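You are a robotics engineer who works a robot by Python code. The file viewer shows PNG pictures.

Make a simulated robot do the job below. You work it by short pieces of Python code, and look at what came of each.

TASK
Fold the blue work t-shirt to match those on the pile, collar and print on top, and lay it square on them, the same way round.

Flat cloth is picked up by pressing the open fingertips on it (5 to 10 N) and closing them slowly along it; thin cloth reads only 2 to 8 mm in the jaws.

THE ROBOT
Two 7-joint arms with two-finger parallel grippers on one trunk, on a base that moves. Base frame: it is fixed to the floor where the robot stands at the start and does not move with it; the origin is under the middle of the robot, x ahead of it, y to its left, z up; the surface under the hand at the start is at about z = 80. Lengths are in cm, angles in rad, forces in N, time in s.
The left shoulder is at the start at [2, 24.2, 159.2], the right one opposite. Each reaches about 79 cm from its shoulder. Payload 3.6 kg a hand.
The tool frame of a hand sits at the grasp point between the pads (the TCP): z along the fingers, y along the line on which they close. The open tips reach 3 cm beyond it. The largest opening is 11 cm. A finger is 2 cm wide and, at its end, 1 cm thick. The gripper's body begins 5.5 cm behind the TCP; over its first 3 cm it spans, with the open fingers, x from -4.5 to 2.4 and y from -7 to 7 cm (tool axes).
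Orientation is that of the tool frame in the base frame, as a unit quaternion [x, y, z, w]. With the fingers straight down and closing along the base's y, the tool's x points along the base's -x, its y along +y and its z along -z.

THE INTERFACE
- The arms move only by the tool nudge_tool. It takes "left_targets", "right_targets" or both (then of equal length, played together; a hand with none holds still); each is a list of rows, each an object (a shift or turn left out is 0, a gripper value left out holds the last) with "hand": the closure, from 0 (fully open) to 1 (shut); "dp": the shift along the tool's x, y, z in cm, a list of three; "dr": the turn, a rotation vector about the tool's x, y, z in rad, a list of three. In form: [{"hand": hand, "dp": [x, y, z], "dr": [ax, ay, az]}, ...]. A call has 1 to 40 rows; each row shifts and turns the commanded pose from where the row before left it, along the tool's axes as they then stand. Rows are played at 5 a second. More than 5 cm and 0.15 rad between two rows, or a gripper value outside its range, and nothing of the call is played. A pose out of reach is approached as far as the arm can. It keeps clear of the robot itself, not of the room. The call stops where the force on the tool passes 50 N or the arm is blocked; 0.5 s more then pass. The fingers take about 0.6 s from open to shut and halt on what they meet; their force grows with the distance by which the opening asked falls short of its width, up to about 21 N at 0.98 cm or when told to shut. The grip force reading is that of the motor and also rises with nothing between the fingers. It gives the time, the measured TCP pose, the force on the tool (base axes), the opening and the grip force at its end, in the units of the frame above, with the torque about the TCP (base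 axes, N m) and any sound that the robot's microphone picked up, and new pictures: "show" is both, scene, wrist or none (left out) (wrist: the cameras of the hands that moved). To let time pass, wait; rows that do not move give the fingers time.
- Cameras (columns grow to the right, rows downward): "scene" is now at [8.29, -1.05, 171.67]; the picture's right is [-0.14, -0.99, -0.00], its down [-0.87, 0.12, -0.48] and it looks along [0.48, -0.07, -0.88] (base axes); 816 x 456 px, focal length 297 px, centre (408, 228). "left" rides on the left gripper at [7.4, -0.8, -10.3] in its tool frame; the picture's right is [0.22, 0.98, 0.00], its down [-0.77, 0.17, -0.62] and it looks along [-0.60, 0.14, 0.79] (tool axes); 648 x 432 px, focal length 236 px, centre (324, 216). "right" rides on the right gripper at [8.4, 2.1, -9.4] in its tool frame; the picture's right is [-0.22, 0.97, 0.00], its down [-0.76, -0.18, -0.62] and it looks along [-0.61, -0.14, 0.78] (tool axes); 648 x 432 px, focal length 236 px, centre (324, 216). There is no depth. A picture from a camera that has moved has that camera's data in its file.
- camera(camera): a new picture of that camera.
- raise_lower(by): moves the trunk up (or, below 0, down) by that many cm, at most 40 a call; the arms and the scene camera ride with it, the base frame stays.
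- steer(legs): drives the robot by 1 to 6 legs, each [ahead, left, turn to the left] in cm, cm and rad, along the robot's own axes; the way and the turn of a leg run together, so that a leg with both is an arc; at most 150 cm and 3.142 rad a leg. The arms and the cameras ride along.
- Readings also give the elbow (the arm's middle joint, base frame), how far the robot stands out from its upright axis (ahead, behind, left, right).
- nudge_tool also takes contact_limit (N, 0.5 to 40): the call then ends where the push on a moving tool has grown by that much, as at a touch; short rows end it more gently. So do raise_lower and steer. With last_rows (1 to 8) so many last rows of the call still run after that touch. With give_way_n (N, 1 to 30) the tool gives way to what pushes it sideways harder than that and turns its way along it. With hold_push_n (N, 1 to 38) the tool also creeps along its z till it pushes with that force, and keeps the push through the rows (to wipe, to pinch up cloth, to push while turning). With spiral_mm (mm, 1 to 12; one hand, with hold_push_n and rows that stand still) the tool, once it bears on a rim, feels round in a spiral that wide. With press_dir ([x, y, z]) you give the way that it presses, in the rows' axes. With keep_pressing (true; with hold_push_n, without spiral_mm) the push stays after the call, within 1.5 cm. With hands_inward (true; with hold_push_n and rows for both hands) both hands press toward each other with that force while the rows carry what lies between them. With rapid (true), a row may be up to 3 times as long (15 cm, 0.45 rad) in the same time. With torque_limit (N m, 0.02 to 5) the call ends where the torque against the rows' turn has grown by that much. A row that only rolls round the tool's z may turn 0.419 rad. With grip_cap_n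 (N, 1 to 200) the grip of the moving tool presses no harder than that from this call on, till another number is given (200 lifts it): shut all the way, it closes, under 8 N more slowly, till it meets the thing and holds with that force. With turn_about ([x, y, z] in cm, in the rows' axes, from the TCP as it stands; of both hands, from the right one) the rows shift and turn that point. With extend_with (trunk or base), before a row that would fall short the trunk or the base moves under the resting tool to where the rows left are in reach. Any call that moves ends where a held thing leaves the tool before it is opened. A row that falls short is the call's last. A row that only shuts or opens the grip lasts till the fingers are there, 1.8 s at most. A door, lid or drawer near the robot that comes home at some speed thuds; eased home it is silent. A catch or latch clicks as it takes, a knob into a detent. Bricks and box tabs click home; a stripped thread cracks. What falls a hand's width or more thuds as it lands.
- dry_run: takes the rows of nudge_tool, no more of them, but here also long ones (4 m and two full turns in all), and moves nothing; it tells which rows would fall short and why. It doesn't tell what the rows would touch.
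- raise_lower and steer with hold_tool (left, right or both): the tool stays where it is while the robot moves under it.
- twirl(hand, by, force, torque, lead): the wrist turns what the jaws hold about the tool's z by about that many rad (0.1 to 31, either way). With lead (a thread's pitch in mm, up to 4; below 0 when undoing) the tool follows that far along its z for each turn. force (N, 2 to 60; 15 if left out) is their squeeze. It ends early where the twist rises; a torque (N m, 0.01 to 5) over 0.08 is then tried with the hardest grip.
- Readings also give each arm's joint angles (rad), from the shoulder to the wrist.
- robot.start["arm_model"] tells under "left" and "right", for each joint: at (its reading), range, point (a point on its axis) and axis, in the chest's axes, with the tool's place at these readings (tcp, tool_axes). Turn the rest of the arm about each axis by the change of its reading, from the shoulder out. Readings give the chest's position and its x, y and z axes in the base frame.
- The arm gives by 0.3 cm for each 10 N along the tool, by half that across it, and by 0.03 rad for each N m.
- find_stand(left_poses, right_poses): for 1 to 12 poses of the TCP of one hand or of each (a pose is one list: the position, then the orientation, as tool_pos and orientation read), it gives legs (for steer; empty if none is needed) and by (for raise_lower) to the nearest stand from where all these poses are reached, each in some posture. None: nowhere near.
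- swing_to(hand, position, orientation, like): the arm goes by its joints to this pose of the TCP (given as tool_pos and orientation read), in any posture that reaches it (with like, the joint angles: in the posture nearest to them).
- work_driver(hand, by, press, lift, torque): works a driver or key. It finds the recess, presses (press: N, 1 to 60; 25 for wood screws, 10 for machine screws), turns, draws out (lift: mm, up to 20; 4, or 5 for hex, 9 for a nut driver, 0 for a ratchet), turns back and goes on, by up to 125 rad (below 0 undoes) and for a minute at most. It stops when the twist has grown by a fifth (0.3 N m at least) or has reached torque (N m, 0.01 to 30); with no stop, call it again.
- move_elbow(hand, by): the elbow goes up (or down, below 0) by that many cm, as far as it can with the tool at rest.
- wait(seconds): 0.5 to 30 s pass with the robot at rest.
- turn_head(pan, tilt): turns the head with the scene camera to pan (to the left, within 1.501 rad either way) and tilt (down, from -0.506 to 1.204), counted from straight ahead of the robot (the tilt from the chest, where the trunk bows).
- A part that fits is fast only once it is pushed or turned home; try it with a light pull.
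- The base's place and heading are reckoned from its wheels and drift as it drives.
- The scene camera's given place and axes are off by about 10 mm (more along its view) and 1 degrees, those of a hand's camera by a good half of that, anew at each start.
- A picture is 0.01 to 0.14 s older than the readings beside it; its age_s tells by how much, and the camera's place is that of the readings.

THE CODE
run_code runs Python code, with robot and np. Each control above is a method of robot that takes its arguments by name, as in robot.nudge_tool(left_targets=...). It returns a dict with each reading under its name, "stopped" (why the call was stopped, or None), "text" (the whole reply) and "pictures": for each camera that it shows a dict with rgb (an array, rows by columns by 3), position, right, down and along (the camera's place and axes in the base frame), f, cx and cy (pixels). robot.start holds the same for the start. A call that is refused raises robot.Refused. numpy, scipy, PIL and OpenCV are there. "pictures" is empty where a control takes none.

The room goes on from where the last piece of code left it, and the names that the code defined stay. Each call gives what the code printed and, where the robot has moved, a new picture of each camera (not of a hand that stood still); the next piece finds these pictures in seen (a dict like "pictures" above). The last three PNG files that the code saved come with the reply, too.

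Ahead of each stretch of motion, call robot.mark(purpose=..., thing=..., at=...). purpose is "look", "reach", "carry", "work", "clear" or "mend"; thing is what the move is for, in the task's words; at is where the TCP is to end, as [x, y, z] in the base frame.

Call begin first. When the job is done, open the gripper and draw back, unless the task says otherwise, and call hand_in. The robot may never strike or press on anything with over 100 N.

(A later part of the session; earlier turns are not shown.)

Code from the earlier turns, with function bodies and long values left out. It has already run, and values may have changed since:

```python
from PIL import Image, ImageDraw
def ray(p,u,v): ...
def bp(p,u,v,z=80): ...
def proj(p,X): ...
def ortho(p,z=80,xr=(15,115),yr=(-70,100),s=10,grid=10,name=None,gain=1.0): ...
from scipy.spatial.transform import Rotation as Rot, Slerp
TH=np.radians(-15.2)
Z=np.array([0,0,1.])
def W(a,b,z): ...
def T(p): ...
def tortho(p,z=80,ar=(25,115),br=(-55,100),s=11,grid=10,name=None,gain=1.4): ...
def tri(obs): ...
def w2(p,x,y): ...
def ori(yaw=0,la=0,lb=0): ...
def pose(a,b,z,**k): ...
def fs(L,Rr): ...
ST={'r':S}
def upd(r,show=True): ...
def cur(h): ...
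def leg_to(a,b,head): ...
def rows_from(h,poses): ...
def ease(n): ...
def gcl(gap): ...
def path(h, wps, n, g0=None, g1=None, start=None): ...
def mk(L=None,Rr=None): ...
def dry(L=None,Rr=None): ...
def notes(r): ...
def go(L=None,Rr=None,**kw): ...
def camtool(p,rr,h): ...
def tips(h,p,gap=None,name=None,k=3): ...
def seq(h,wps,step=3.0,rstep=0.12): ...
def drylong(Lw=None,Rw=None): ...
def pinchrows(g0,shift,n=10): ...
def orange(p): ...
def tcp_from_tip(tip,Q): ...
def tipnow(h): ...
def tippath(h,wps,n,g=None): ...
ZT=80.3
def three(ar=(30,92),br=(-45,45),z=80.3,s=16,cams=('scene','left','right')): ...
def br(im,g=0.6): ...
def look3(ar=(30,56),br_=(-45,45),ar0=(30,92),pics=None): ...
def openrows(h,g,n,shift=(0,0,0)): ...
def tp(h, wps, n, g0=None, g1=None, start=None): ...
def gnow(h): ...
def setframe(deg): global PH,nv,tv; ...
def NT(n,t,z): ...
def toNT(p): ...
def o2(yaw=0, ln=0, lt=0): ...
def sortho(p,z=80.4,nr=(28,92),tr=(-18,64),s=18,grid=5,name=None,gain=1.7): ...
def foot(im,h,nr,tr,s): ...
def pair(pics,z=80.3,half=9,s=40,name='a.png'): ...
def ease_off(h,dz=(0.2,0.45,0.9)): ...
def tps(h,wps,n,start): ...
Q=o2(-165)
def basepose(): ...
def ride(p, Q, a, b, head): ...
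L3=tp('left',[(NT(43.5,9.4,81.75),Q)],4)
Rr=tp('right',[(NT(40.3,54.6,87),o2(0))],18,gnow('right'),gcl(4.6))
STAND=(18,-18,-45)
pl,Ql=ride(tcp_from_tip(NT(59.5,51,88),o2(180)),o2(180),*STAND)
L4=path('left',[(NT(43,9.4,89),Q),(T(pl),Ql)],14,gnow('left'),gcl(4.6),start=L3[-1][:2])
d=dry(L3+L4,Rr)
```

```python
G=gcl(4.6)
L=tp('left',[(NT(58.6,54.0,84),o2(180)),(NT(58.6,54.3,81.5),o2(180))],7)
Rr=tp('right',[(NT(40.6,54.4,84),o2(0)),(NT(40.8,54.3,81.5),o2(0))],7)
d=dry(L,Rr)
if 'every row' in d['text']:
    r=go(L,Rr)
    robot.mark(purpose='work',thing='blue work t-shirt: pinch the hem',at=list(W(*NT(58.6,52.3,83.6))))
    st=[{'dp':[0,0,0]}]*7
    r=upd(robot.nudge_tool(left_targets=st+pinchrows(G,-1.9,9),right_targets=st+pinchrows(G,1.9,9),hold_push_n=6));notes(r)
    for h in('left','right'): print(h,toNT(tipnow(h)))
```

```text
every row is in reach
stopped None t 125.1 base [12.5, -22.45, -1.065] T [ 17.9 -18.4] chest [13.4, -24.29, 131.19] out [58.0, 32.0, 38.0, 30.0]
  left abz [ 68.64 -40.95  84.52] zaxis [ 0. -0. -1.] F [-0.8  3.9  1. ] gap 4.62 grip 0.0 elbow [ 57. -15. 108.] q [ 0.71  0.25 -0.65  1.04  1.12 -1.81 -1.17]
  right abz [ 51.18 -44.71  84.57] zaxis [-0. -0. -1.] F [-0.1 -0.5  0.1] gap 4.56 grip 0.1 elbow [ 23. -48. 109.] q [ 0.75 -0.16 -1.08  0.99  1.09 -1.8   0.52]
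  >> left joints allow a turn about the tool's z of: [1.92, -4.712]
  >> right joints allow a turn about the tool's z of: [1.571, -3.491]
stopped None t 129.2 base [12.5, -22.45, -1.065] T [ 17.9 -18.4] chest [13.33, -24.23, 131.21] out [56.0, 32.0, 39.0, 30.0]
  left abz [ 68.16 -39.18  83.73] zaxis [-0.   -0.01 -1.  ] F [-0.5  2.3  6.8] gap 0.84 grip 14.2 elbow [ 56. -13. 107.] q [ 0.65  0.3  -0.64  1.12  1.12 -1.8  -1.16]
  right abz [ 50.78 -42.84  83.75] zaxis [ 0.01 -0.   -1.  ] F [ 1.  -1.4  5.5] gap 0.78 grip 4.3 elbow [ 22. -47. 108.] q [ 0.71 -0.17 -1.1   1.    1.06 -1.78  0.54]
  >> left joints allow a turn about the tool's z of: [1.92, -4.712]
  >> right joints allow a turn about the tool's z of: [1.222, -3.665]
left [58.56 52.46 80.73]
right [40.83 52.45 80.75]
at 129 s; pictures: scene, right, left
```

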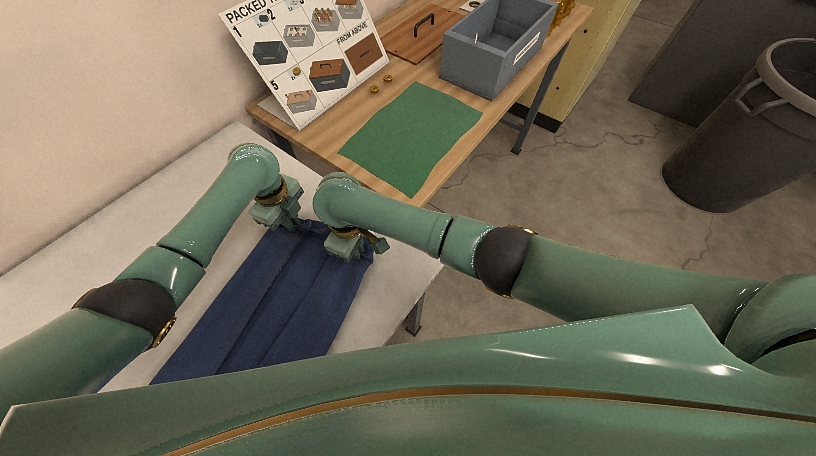

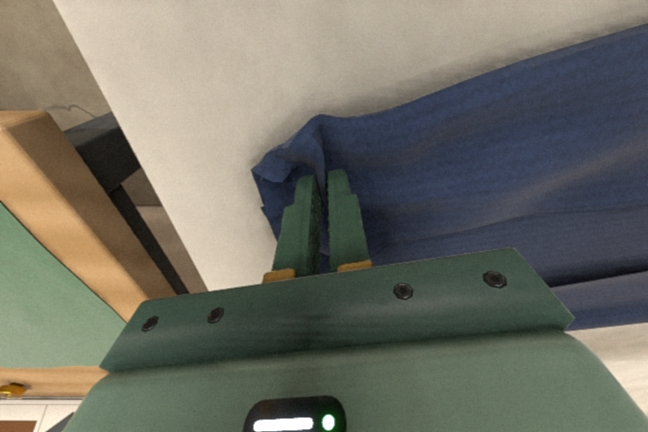

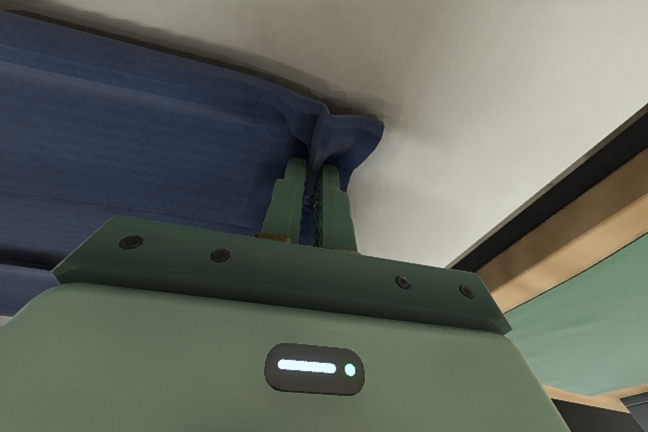

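```python
NL,NR=58.6,40.8
LA=ease_off('left');RA=ease_off('right')
LA+=tps('left',[(NT(NL,50.5,ZT+6.5),o2(180)),(NT(NL,45,ZT+12),o2(180))],9,LA[-1][:2])
RA+=tps('right',[(NT(NR,50.5,ZT+6.5),o2(0)),(NT(NR,45,ZT+12),o2(0))],9,RA[-1][:2])
for te,lt in((37,0),(37,20),(37,35),(45,35),(52,35)):
    LD=tps('left',[(NT(NL,te,ZT+3),o2(180,0,lt))],8,LA[-1][:2]);RD=tps('right',[(NT(NR,te,ZT+3),o2(0,0,lt))],8,RA[-1][:2])
    print(te,lt);d=dry(LA+LD,RA+RD)
```

```text
37 0
every row is in reach
37 20
right hand would fall short: row 19, 20 (row 19: the arm would meet the robot's body; short by 0.6 cm and 0.017 rad; no clear posture reaches the last pose from here; it does with the base 0.0 cm ahead and 10.0 to the left; it does with the tool turned by [0.262, -0.017, 0.0] rad about the base axes; with extend_with the robot looks for a place from which the rows are in reach)
37 35
right hand would fall short: row 18, 19, 20 (row 18: the arm would meet the robot's body; short by 2.0 cm and 0.087 rad; no clear posture reaches the last pose from here; it does with the base -7.1 cm ahead and 7.1 to the left and the trunk moved by -15.0; it does with the tool turned by [0.349, -0.332, 0.209] rad about the base axes; with extend_with the robot looks for a place from which the rows are in reach)
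45 35
right hand would fall short: row 20 (row 20: the arm would meet the robot's body; short by 0.9 cm and 0.052 rad; the last pose is in reach with the trunk moved by -10.0 cm; with extend_with the robot looks for a place from which the rows are in reach)
52 35
every row is in reach
at 129 s; pictures: scene
```

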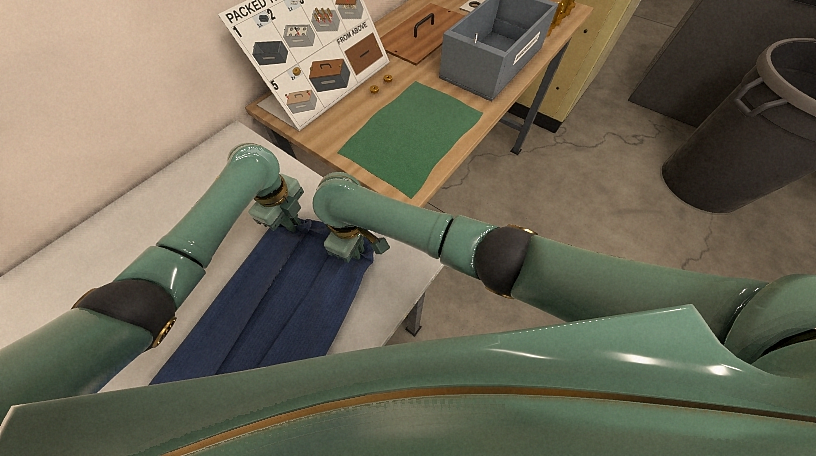

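```python
LA=ease_off('left');RA=ease_off('right')
LA+=tps('left',[(NT(NL,51.6,ZT+6.5),o2(180)),(NT(NL,48.5,ZT+12),o2(180))],8,LA[-1][:2])
RA+=tps('right',[(NT(NR,51.6,ZT+6.5),o2(0)),(NT(NR,48.5,ZT+12),o2(0))],8,RA[-1][:2])
robot.mark(purpose='work',thing='blue work t-shirt: fold the hem up to the collar',at=list(W(*NT(NL,-5,86))))
r=go(LA,RA)
```

```text
stopped None t 131.8 base [12.5, -22.45, -1.065] T [ 17.9 -18.4] chest [13.42, -24.24, 131.17] out [53.0, 32.0, 44.0, 30.0]
  left abz [ 67.38 -35.32  95.09] zaxis [ 0.01  0.01 -1.  ] F [-1.   4.5  0.7] gap 0.81 grip 13.7 elbow [ 59.  -8. 109.] q [ 0.63  0.47 -0.58  1.61  1.56 -2.35 -0.7 ]
  right abz [ 49.97 -39.07  95.1 ] zaxis [-0.  0. -1.] F [-0.3 -0.5  0.1] gap 0.41 grip 20.9 elbow [ 23. -46. 108.] q [ 0.7  -0.18 -1.01  1.4   1.39 -2.4   1.01]
  >> left joints allow a turn about the tool's z of: [2.269, -3.665]
  >> right joints allow a turn about the tool's z of: [0.873, -4.014]
at 132 s; pictures: scene, right, left
```

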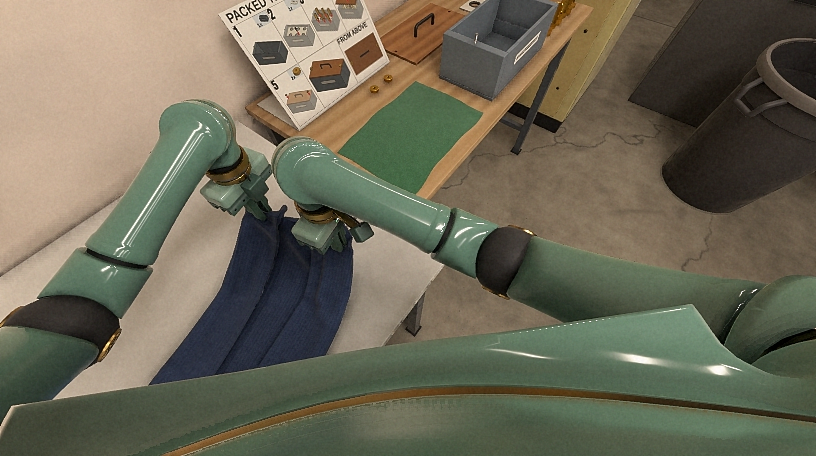

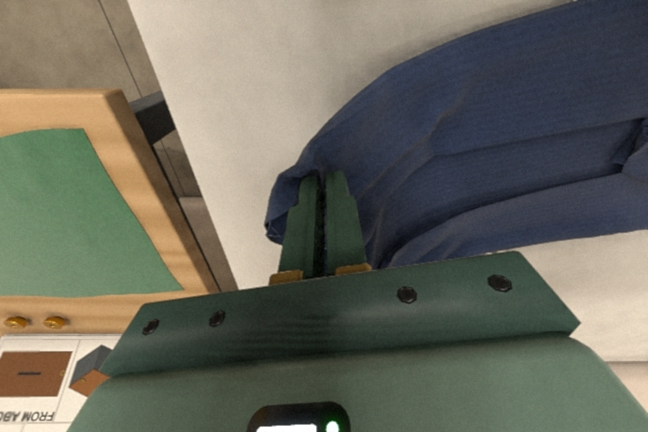

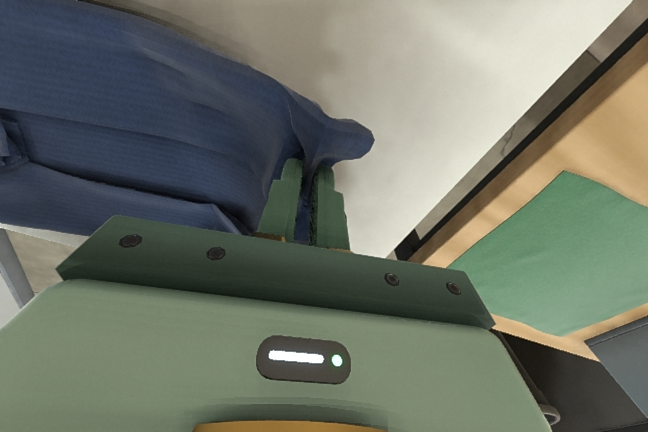

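```python
br(Image.fromarray(seen['scene']['rgb']).crop((190,170,390,350)).resize((1200,1080),Image.BICUBIC),0.55).save('a.png')
br(Image.fromarray(seen['right']['rgb']).crop((240,40,520,290)).resize((1176,1050),Image.BICUBIC),0.55).save('b.png')
br(Image.fromarray(seen['left']['rgb']).crop((120,40,400,290)).resize((1176,1050),Image.BICUBIC),0.55).save('c.png')
```

```text
at 132 s; pictures: a.png, b.png, c.png
```

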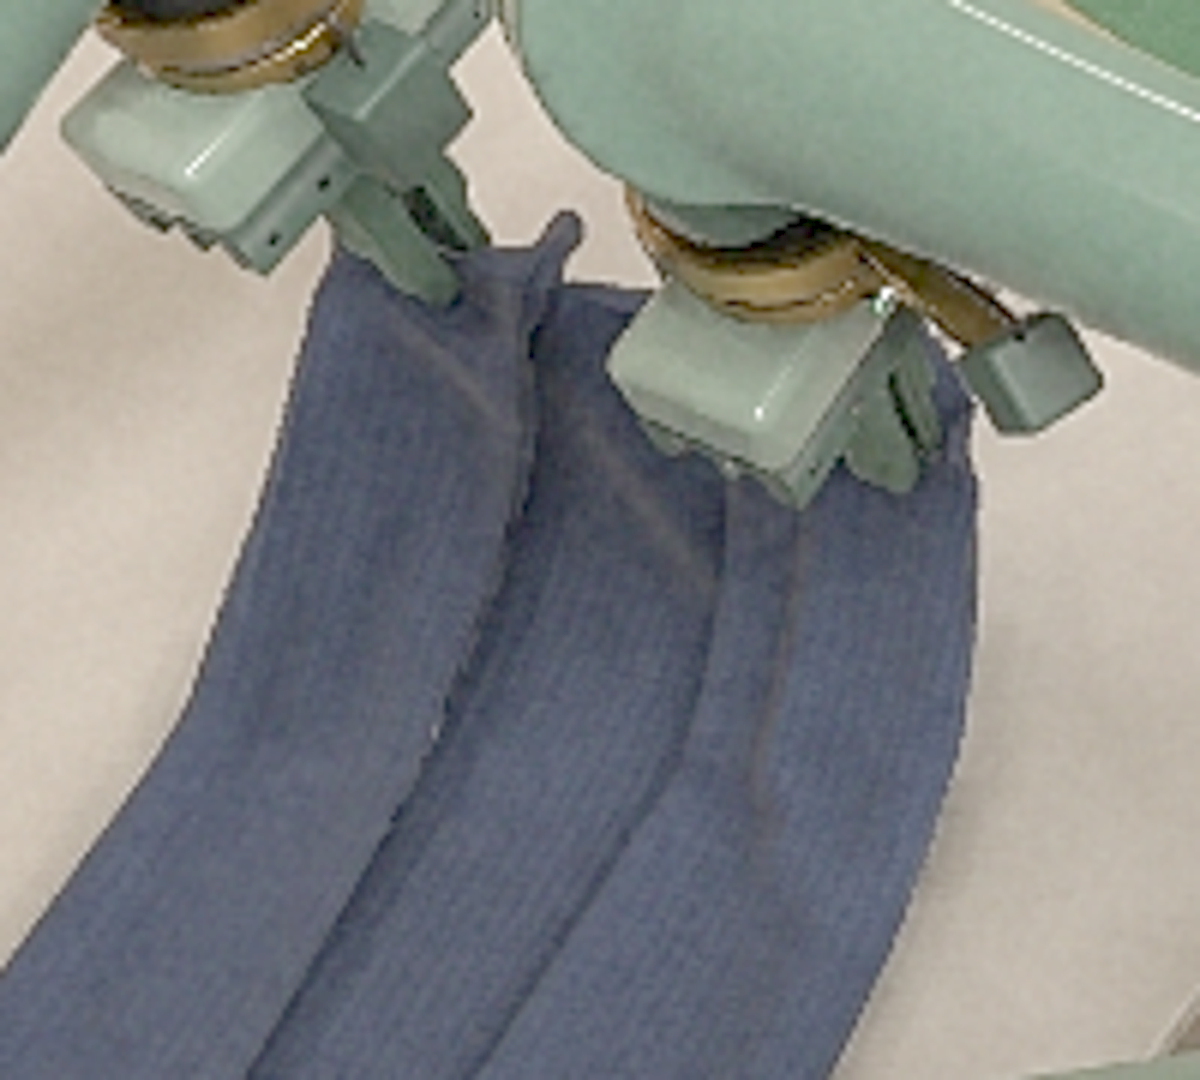

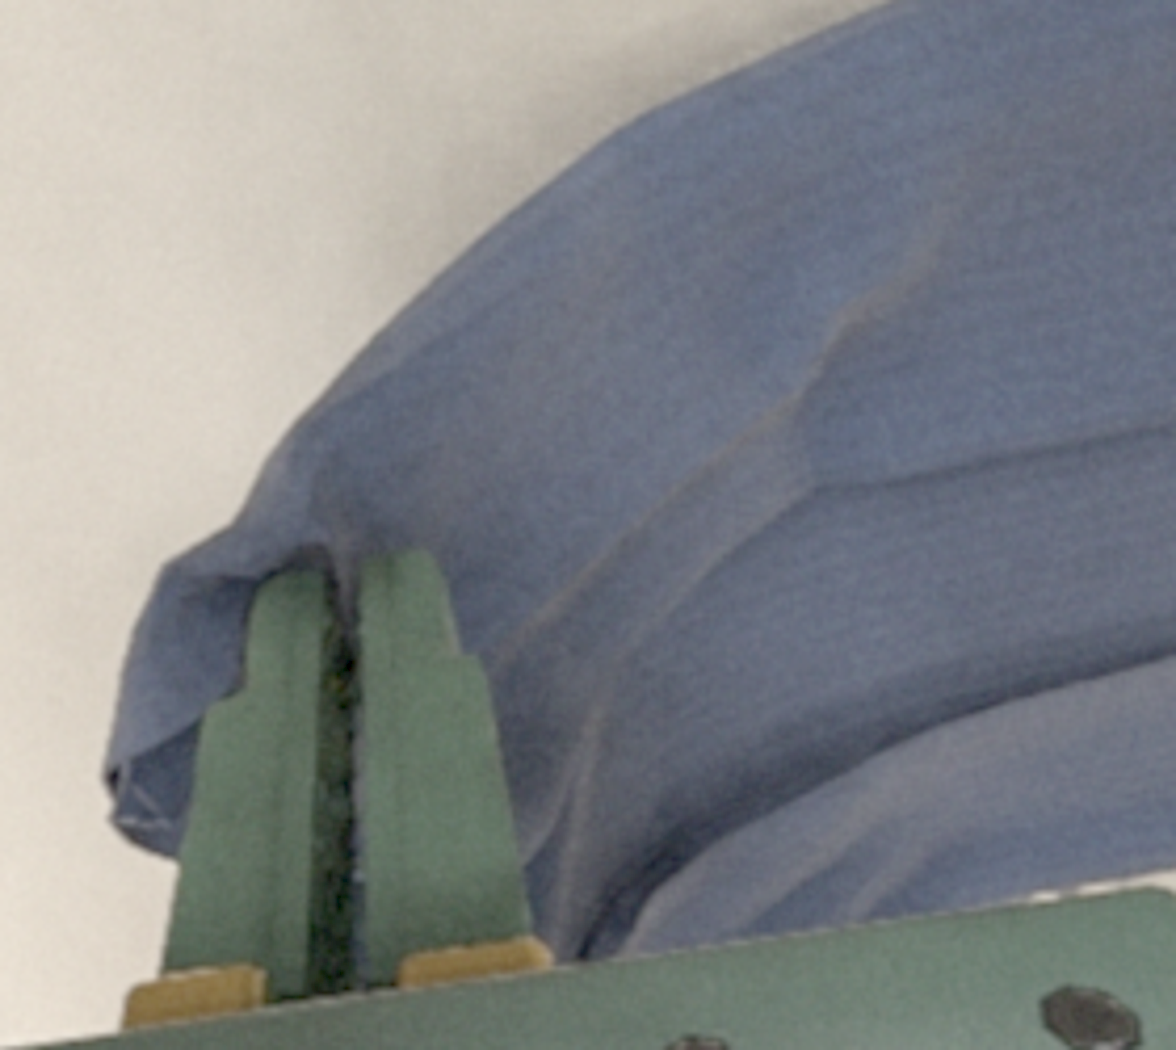

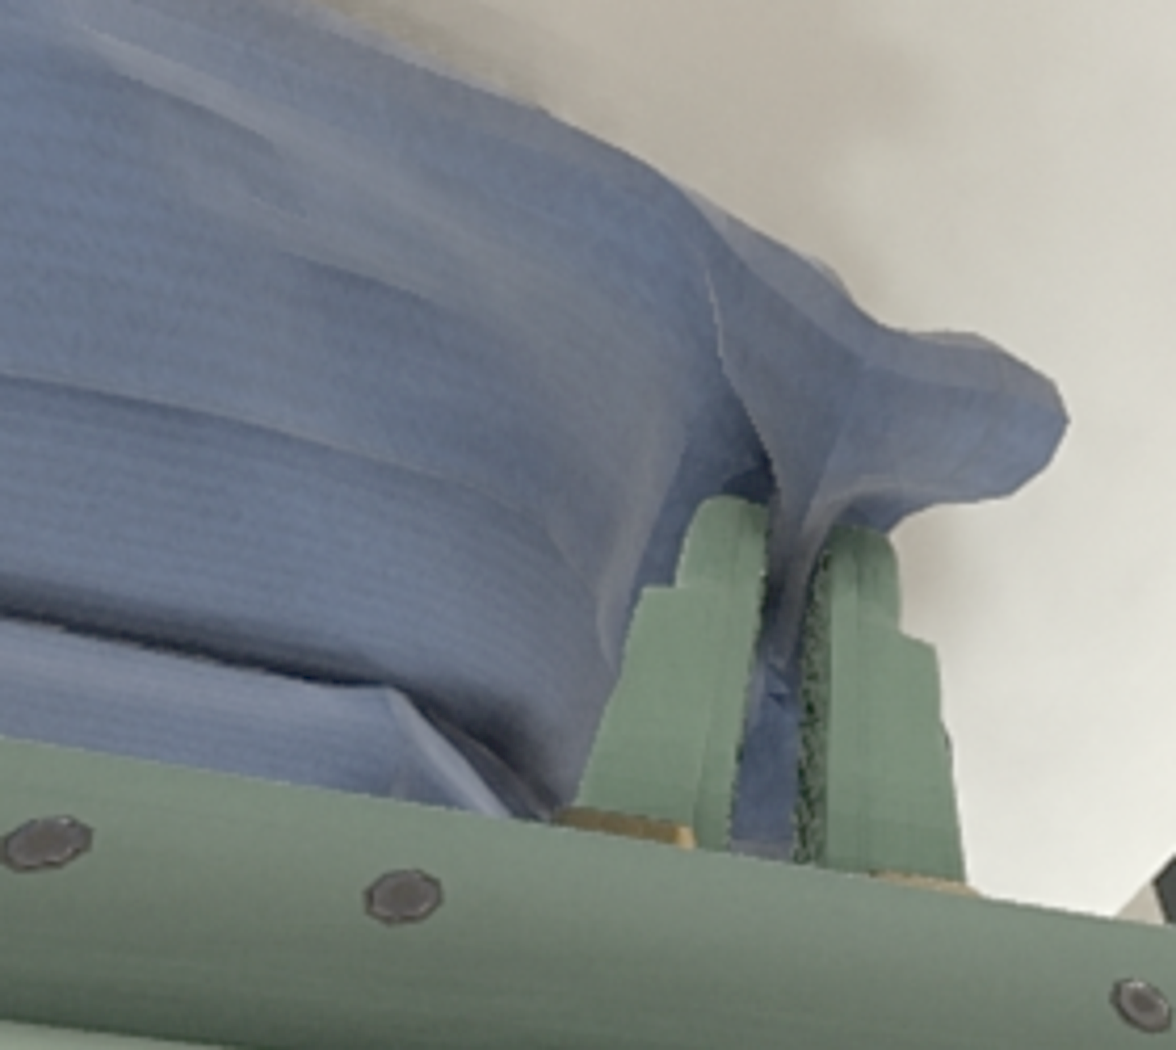

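```python
def slide(dn,dt):
    x,y,h=ST['r']['robot x, y, heading']; d=W(*(dn*nv+dt*tv),0)[:2]
    d=np.array([[np.cos(h),np.sin(h)],[-np.sin(h),np.cos(h)]])@d; return [float(d[0]),float(d[1]),0.]
l=slide(0,-44);print(l)
r=upd(robot.steer(legs=[l]));notes(r)
for h in('left','right'): print(h,toNT(tipnow(h)))
```

```text
[-37.22021974043907, 23.466044457330877, 0.0]
stopped None t 135.6 base [14.37, 21.73, -1.064] T [ 8.2 24.7] chest [15.39, 19.57, 131.2] out [53.0, 31.0, 44.0, 30.0]
  left abz [57.87  7.69 95.11] zaxis [ 0.    0.01 -1.  ] F [-0.5  3.8  0.6] gap 0.81 grip 13.2 elbow [ 50.  35. 109.] q [ 0.63  0.47 -0.58  1.61  1.57 -2.35 -0.7 ]
  right abz [40.45  3.86 95.06] zaxis [-0.    0.01 -1.  ] F [-0.4 -0.6  0.2] gap 0.41 grip 21.0 elbow [ 13.  -4. 108.] q [ 0.7  -0.18 -1.01  1.4   1.39 -2.4   1.01]
left [58.22  4.44 92.11]
right [40.38  4.58 92.06]
at 136 s; pictures: scene, right, left
```

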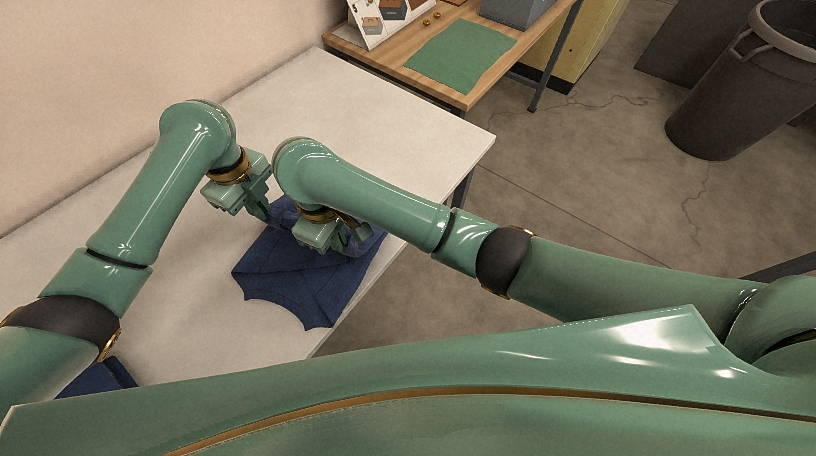

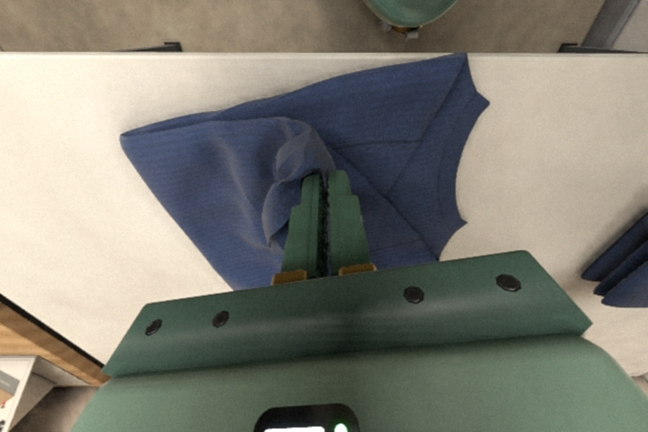

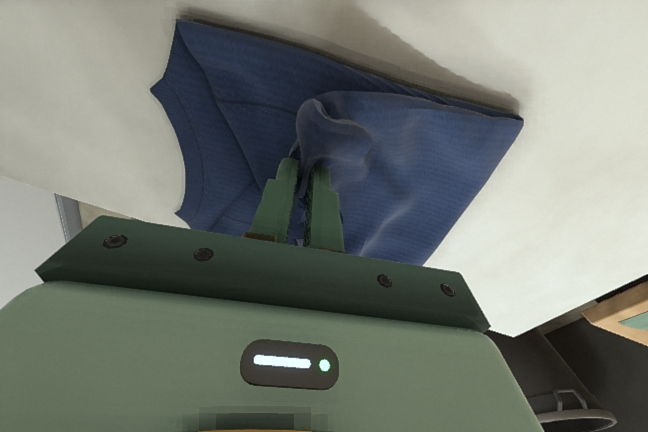

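```python
P13=dict(seen)
def tri3(pics,z=80.6,nr=(28,70),tr=(-18,36),s=16,cams=('scene','left','right'),name='a.png',grid=5):
    ims=[sortho(pics[k],z=z,nr=nr,tr=tr,s=s,grid=grid) for k in cams]
    w,h=ims[0].size
    c=Image.new('RGB',(2*w+10,h*((len(ims)+1)//2)+10))
    for i,im in enumerate(ims): c.paste(im,((i%2)*(w+10),(i//2)*(h+10)))
    c.save(name)
tri3(seen)
```

```text
at 136 s; pictures: a.png
```

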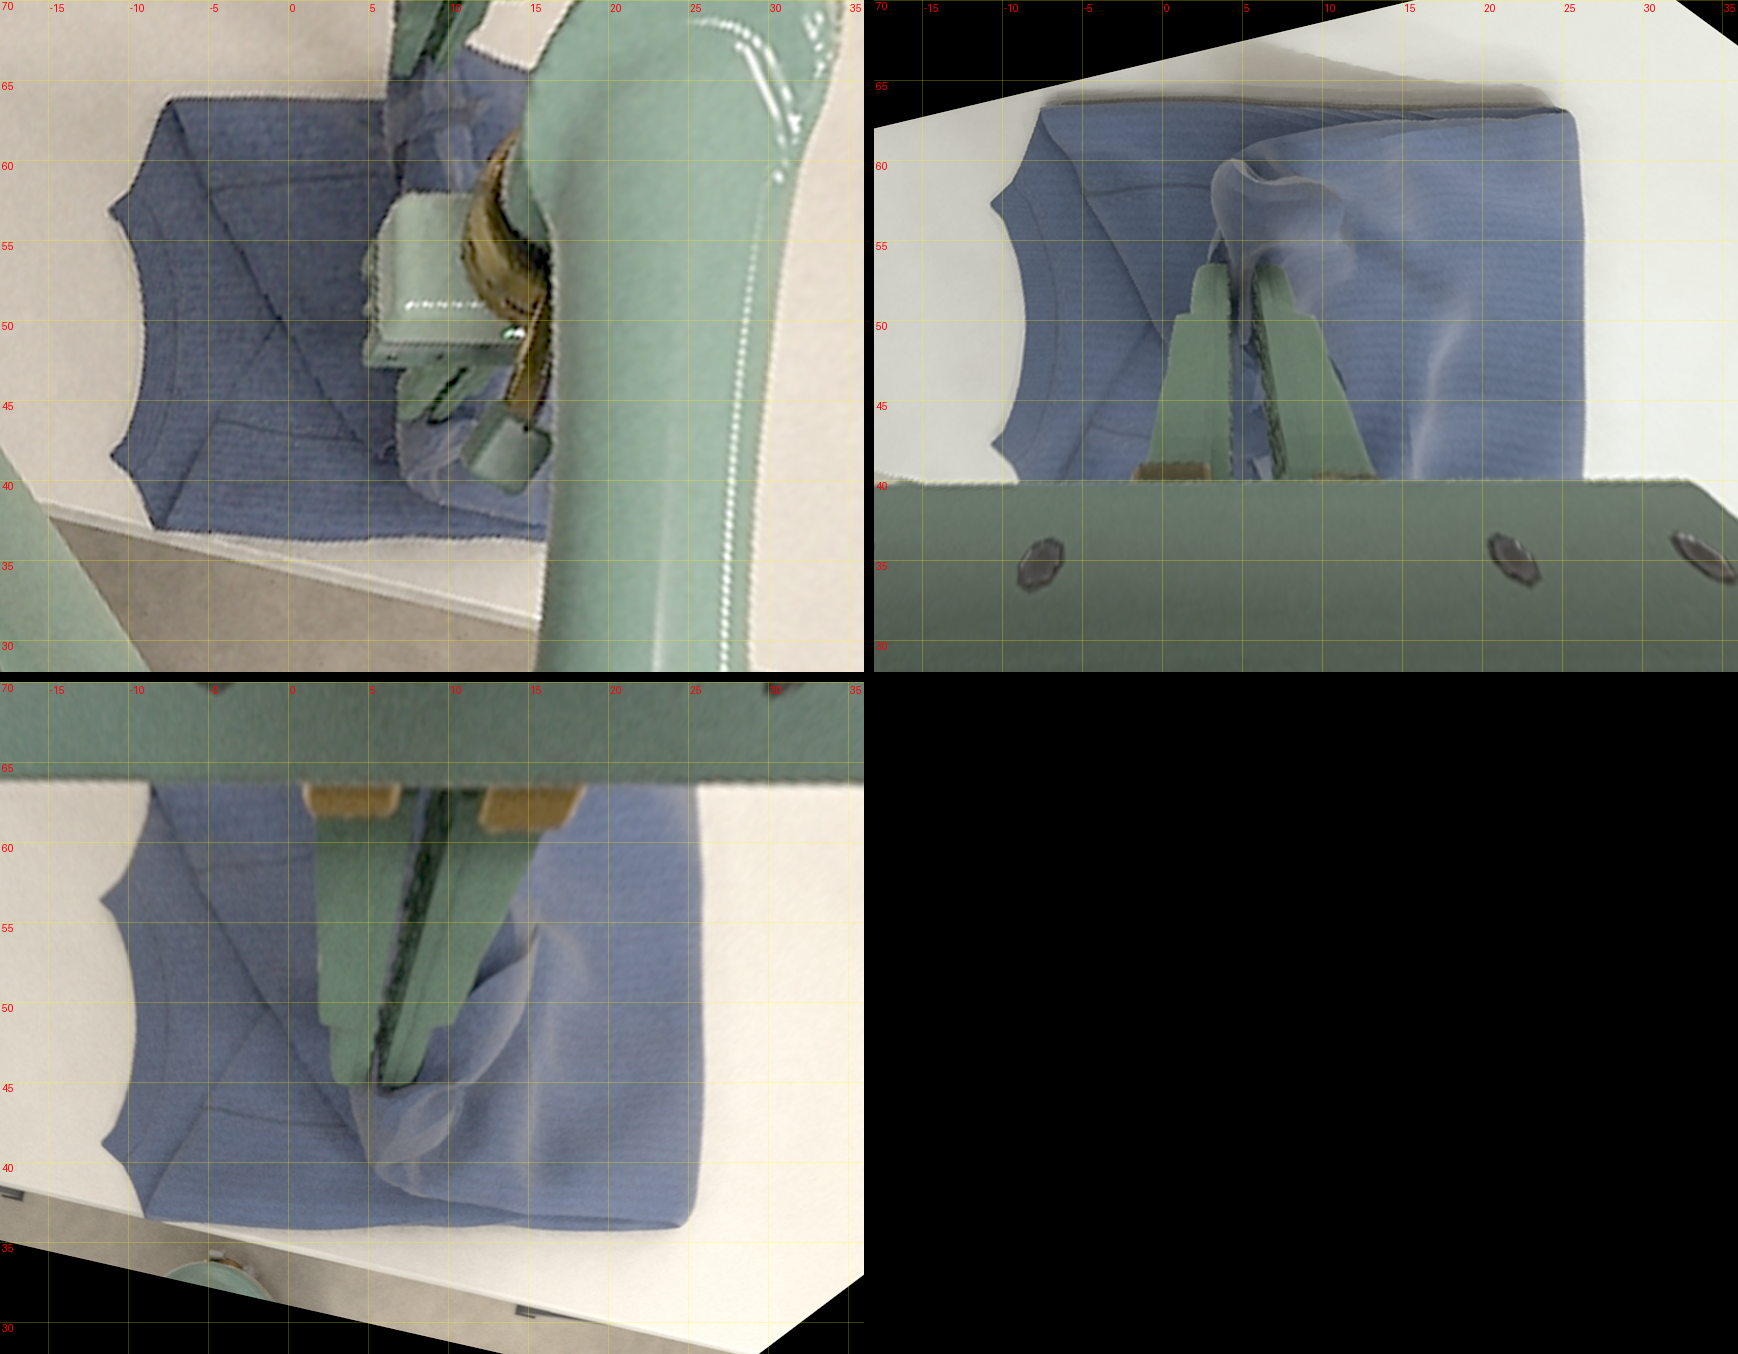

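```python
for lt in(28,24,20,15):
    LD=tps('left',[(NT(58.8,0.5,ZT+8.2),o2(180,0,lt*0.55)),(NT(59.2,-2.6,ZT+3.6),o2(180,0,lt))],9,cur('left'))
    RD=tps('right',[(NT(39.9,0.5,ZT+8.2),o2(0,0,lt*0.55)),(NT(39.5,-2.6,ZT+3.6),o2(0,0,lt))],9,cur('right'))
    print(lt);d=dry(LD,RD)
    if 'every row' in d['text']: break
if 'every row' in d['text']:
    r=go(LD,RD,show='both'); tri3(r['pictures'],z=81.2)
```

```text
28
right hand would fall short: row 9 (row 9: the arm would meet the robot's body; short by 0.7 cm and 0.017 rad; the last pose is in reach with the trunk moved by -10.0 cm; with extend_with the robot looks for a place from which the rows are in reach)
24
every row is in reach
stopped None t 139.1 base [14.37, 21.7, -1.064] T [ 8.2 24.7] chest [15.35, 19.6, 131.23] out [44.0, 31.0, 49.0, 31.0]
  left abz [57.12 15.95 86.69] zaxis [ 0.08 -0.4  -0.92] F [-0.8  4.4  0.2] gap 0.78 grip 12.4 elbow [ 42.  49. 105.] q [ 0.03  0.63 -0.26  1.83  1.09 -1.43 -1.38]
  right abz [37.79 11.94 86.69] zaxis [ 0.09 -0.4  -0.91] F [-0.1 -0.1  0.2] gap 0.38 grip 21.3 elbow [ 17.  -1. 111.] q [ 0.87 -0.32 -1.81  1.23  1.25 -2.05  1.4 ]
  >> left joints allow a turn about the tool's z of: [1.92, -3.142]
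  >> right joints allow a turn about the tool's z of: [0.349, -4.363]
at 140 s; pictures: scene, right, left, a.png
```

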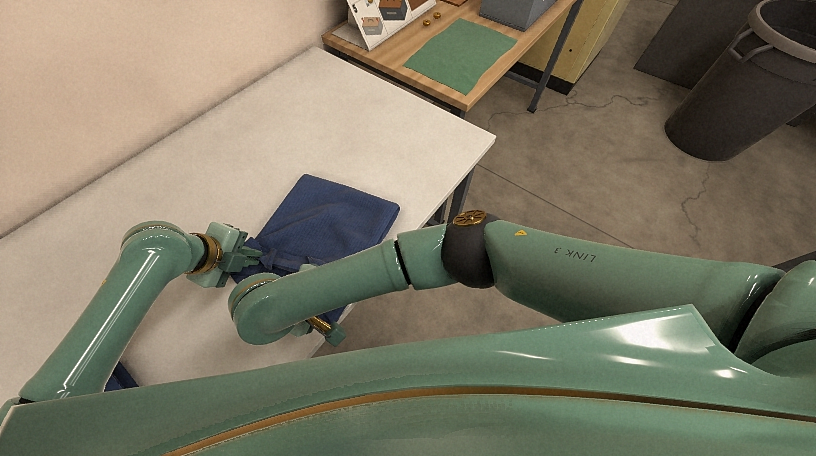

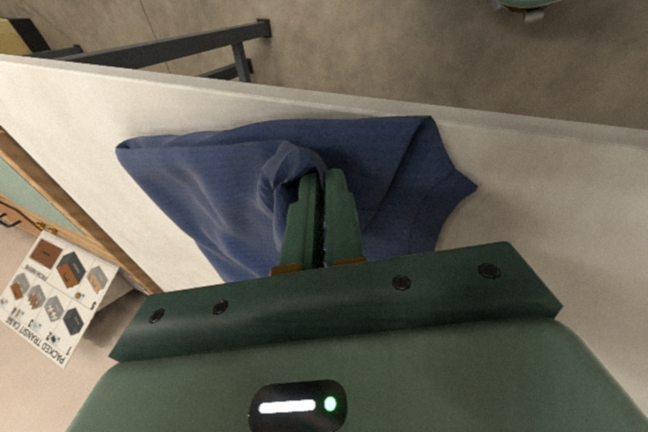

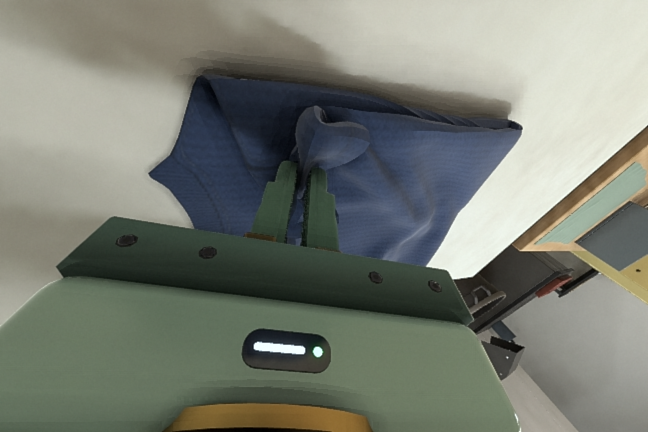

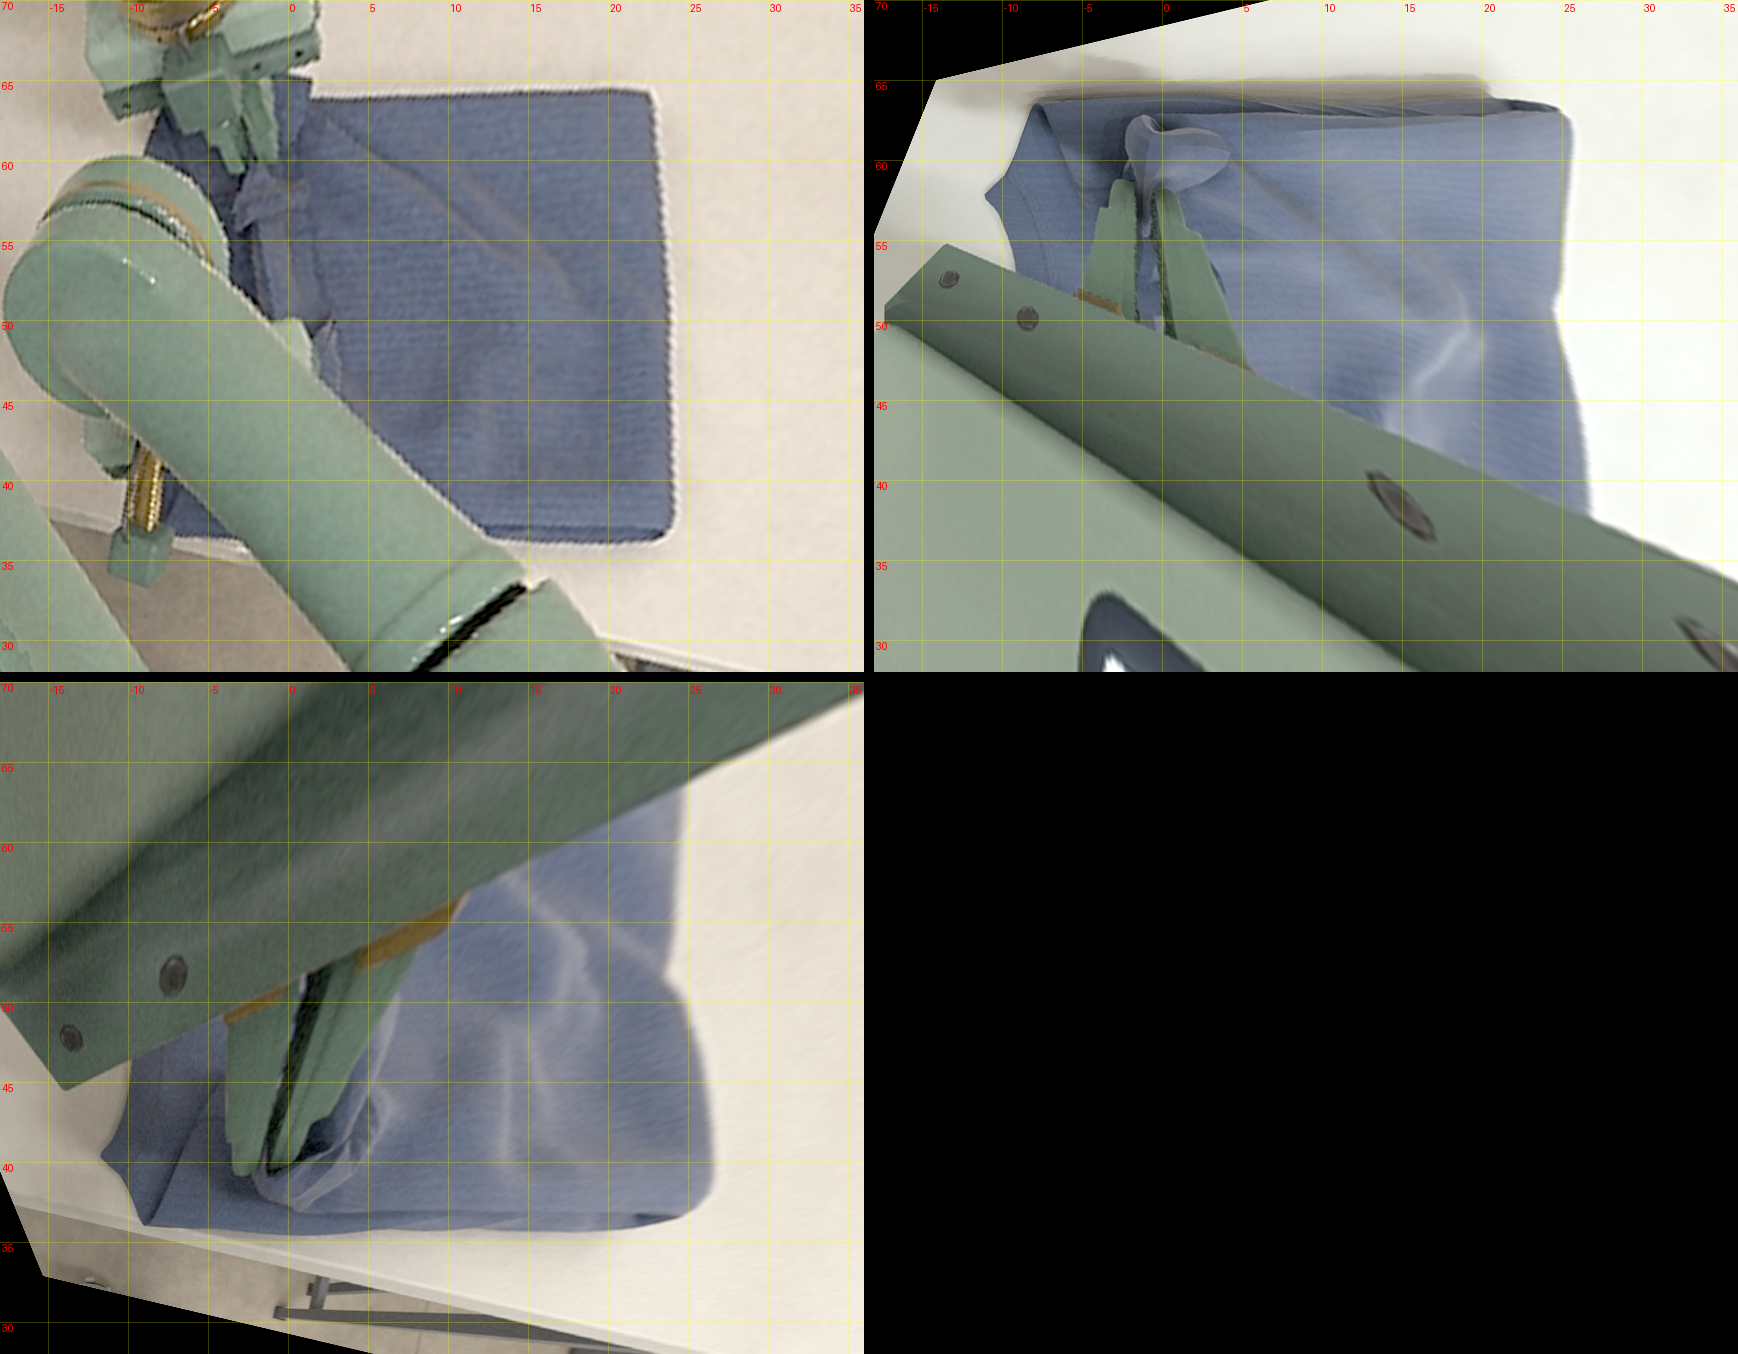

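```python
L=openrows('left',gcl(4.2),4,(0,0,0.2));Rr=openrows('right',gcl(4.2),4,(0,0,0.2))
L+=tp('left',[(NT(59.2,-7.5,ZT+3.4),o2(180,0,8)),(NT(59.2,-8,ZT+6.5),o2(180,0,2)),(NT(59.2,-1,ZT+11),o2(180,0,0))],12,start=L[-1][:2])
Rr+=tp('right',[(NT(39.5,-7.5,ZT+3.4),o2(0,0,8)),(NT(39.5,-8,ZT+6.5),o2(0,0,2)),(NT(39.8,-1,ZT+11),o2(0,0,0))],12,start=Rr[-1][:2])
d=dry(L,Rr)
if 'every row' in d['text']:
    robot.mark(purpose='clear',thing='blue work t-shirt (hem)',at=list(L[-1][0]))
    r=go(L,Rr,show='both'); tri3(r['pictures'],z=81.5)
```

```text
every row is in reach
stopped None t 145.2 base [14.37, 21.7, -1.064] T [ 8.2 24.7] chest [15.38, 19.6, 131.17] out [48.0, 31.0, 49.0, 30.0]
  left abz [57.68 13.32 94.33] zaxis [ 0.   -0.01 -1.  ] F [-0.5  3.9  0.9] gap 4.19 grip 0.2 elbow [ 50.  41. 108.] q [ 0.49  0.63 -0.53  1.78  1.59 -2.28 -0.74]
  right abz [38.76  9.24 94.3 ] zaxis [-0.  0. -1.] F [-0.3 -0.2  0.1] gap 4.19 grip 0.1 elbow [ 16.  -8. 113.] q [ 1.   -0.12 -1.49  1.46  1.6  -2.01  1.2 ]
  >> left joints allow a turn about the tool's z of: [2.269, -3.665]
  >> right joints allow a turn about the tool's z of: [1.745, -4.189]
at 145 s; pictures: scene, right, left, a.png
```

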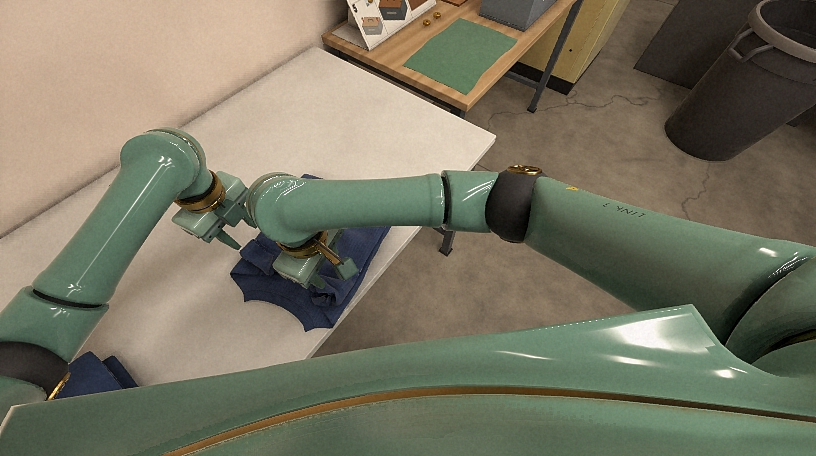

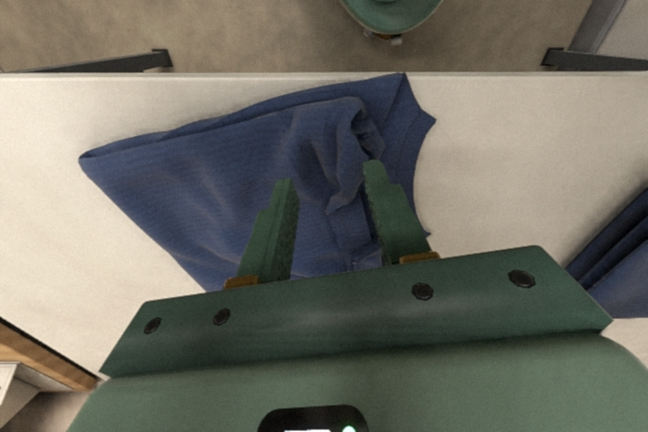

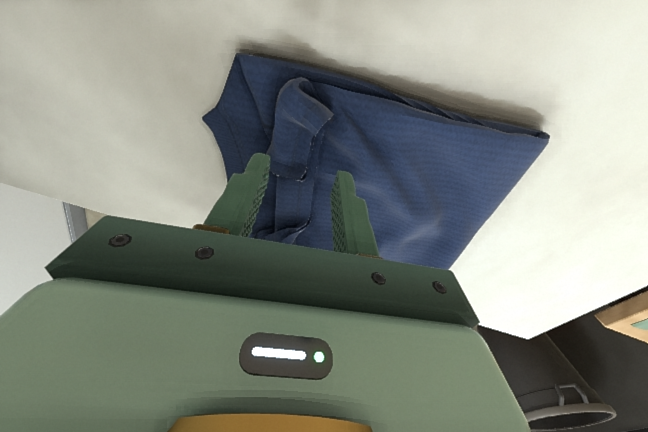

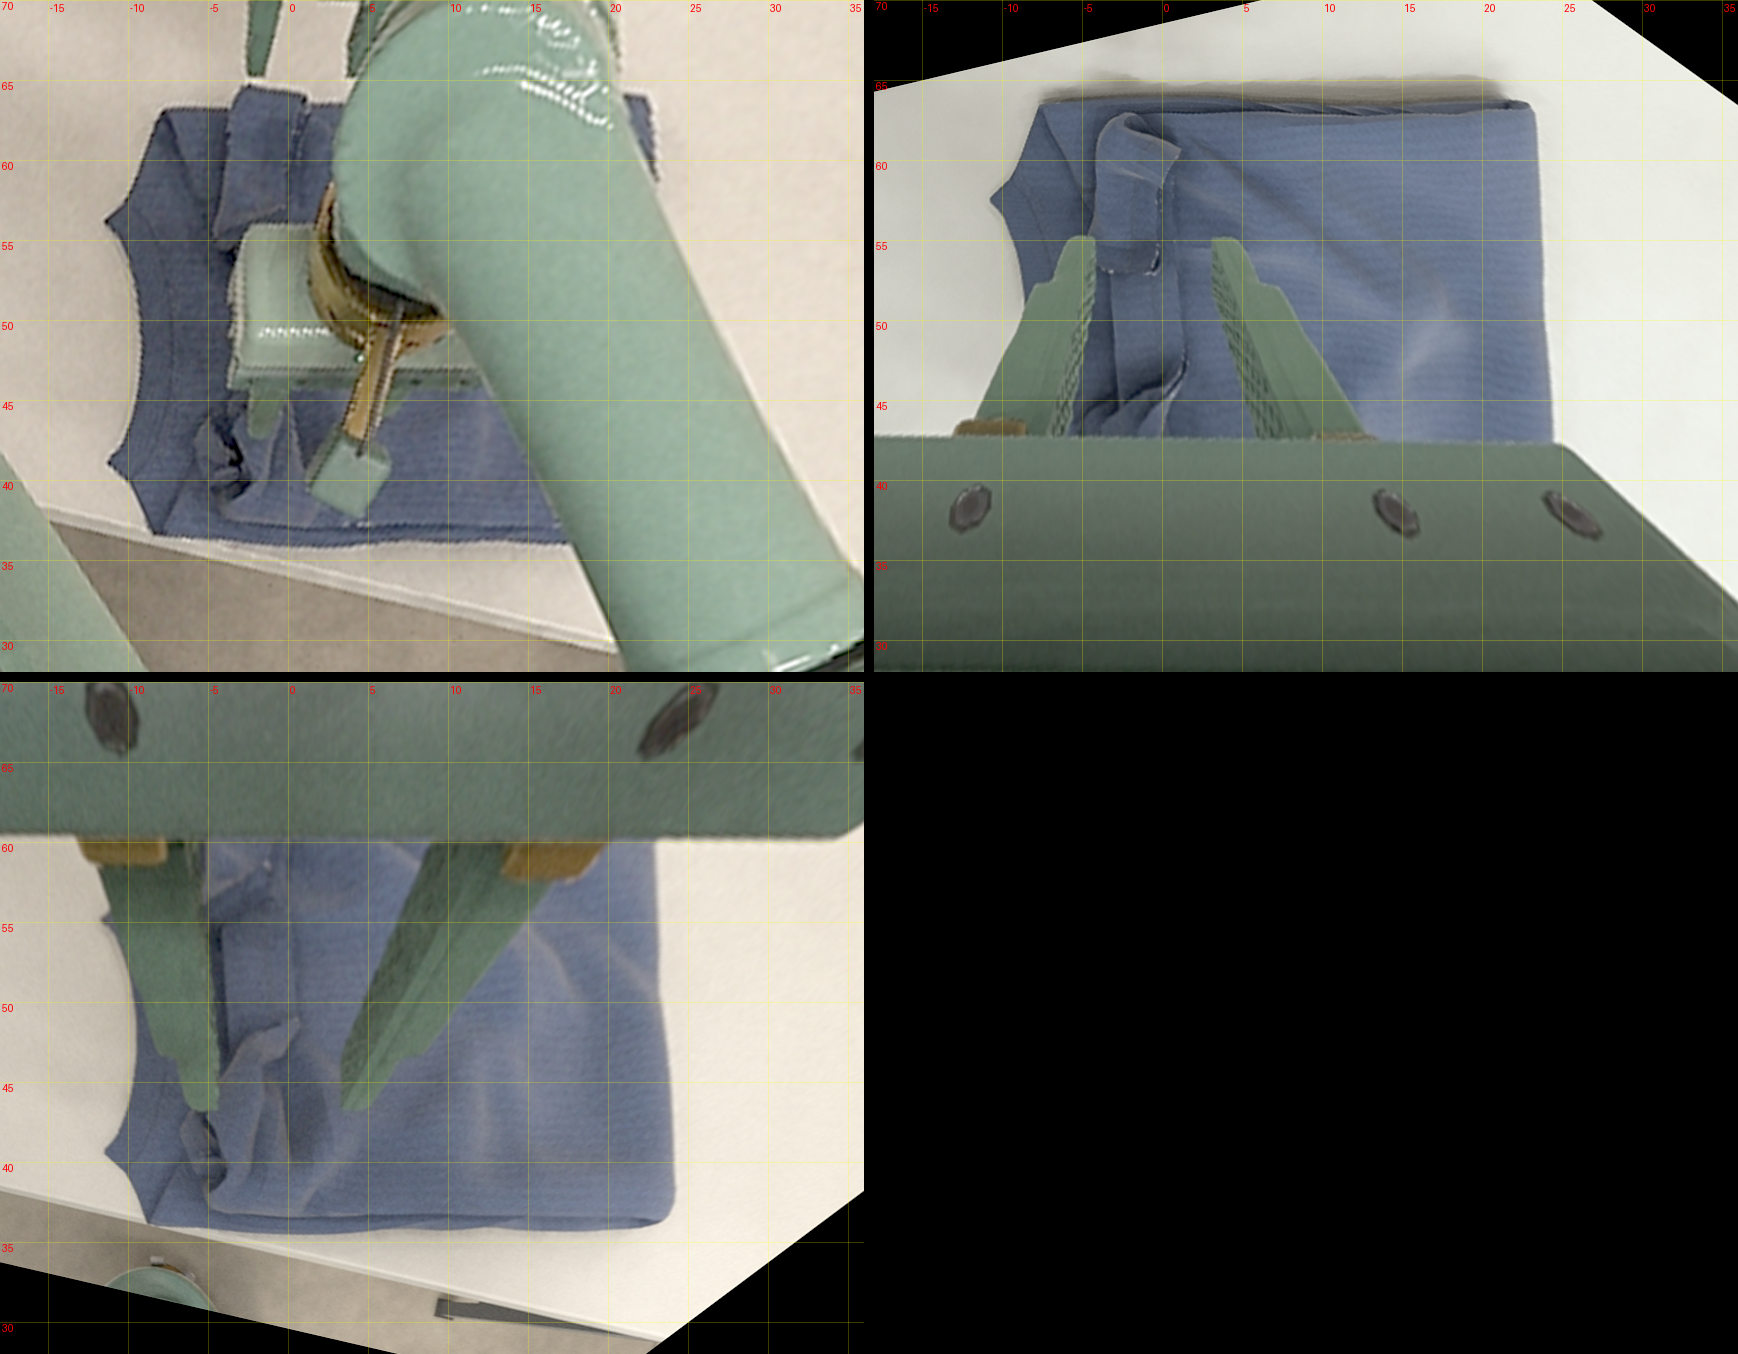

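```python
P14=dict(seen)
br(Image.fromarray(seen['right']['rgb']).crop((270,60,450,280)).resize((900,1100),Image.BICUBIC),0.55).save('a.png')
br(Image.fromarray(seen['left']['rgb']).crop((195,40,375,260)).resize((900,1100),Image.BICUBIC),0.55).save('b.png')
tri3(seen,z=83,nr=(33,67),tr=(-14,14),s=22,name='c.png',grid=2)
for k in seen: print(k,toNT(T(seen[k]['position'])))
```

```text
scene [ 18.1  -12.45 143.59]
right [ 31.94  -2.89 103.89]
left [ 66.67  -1.5  104.74]
at 145 s; pictures: a.png, b.png, c.png
```

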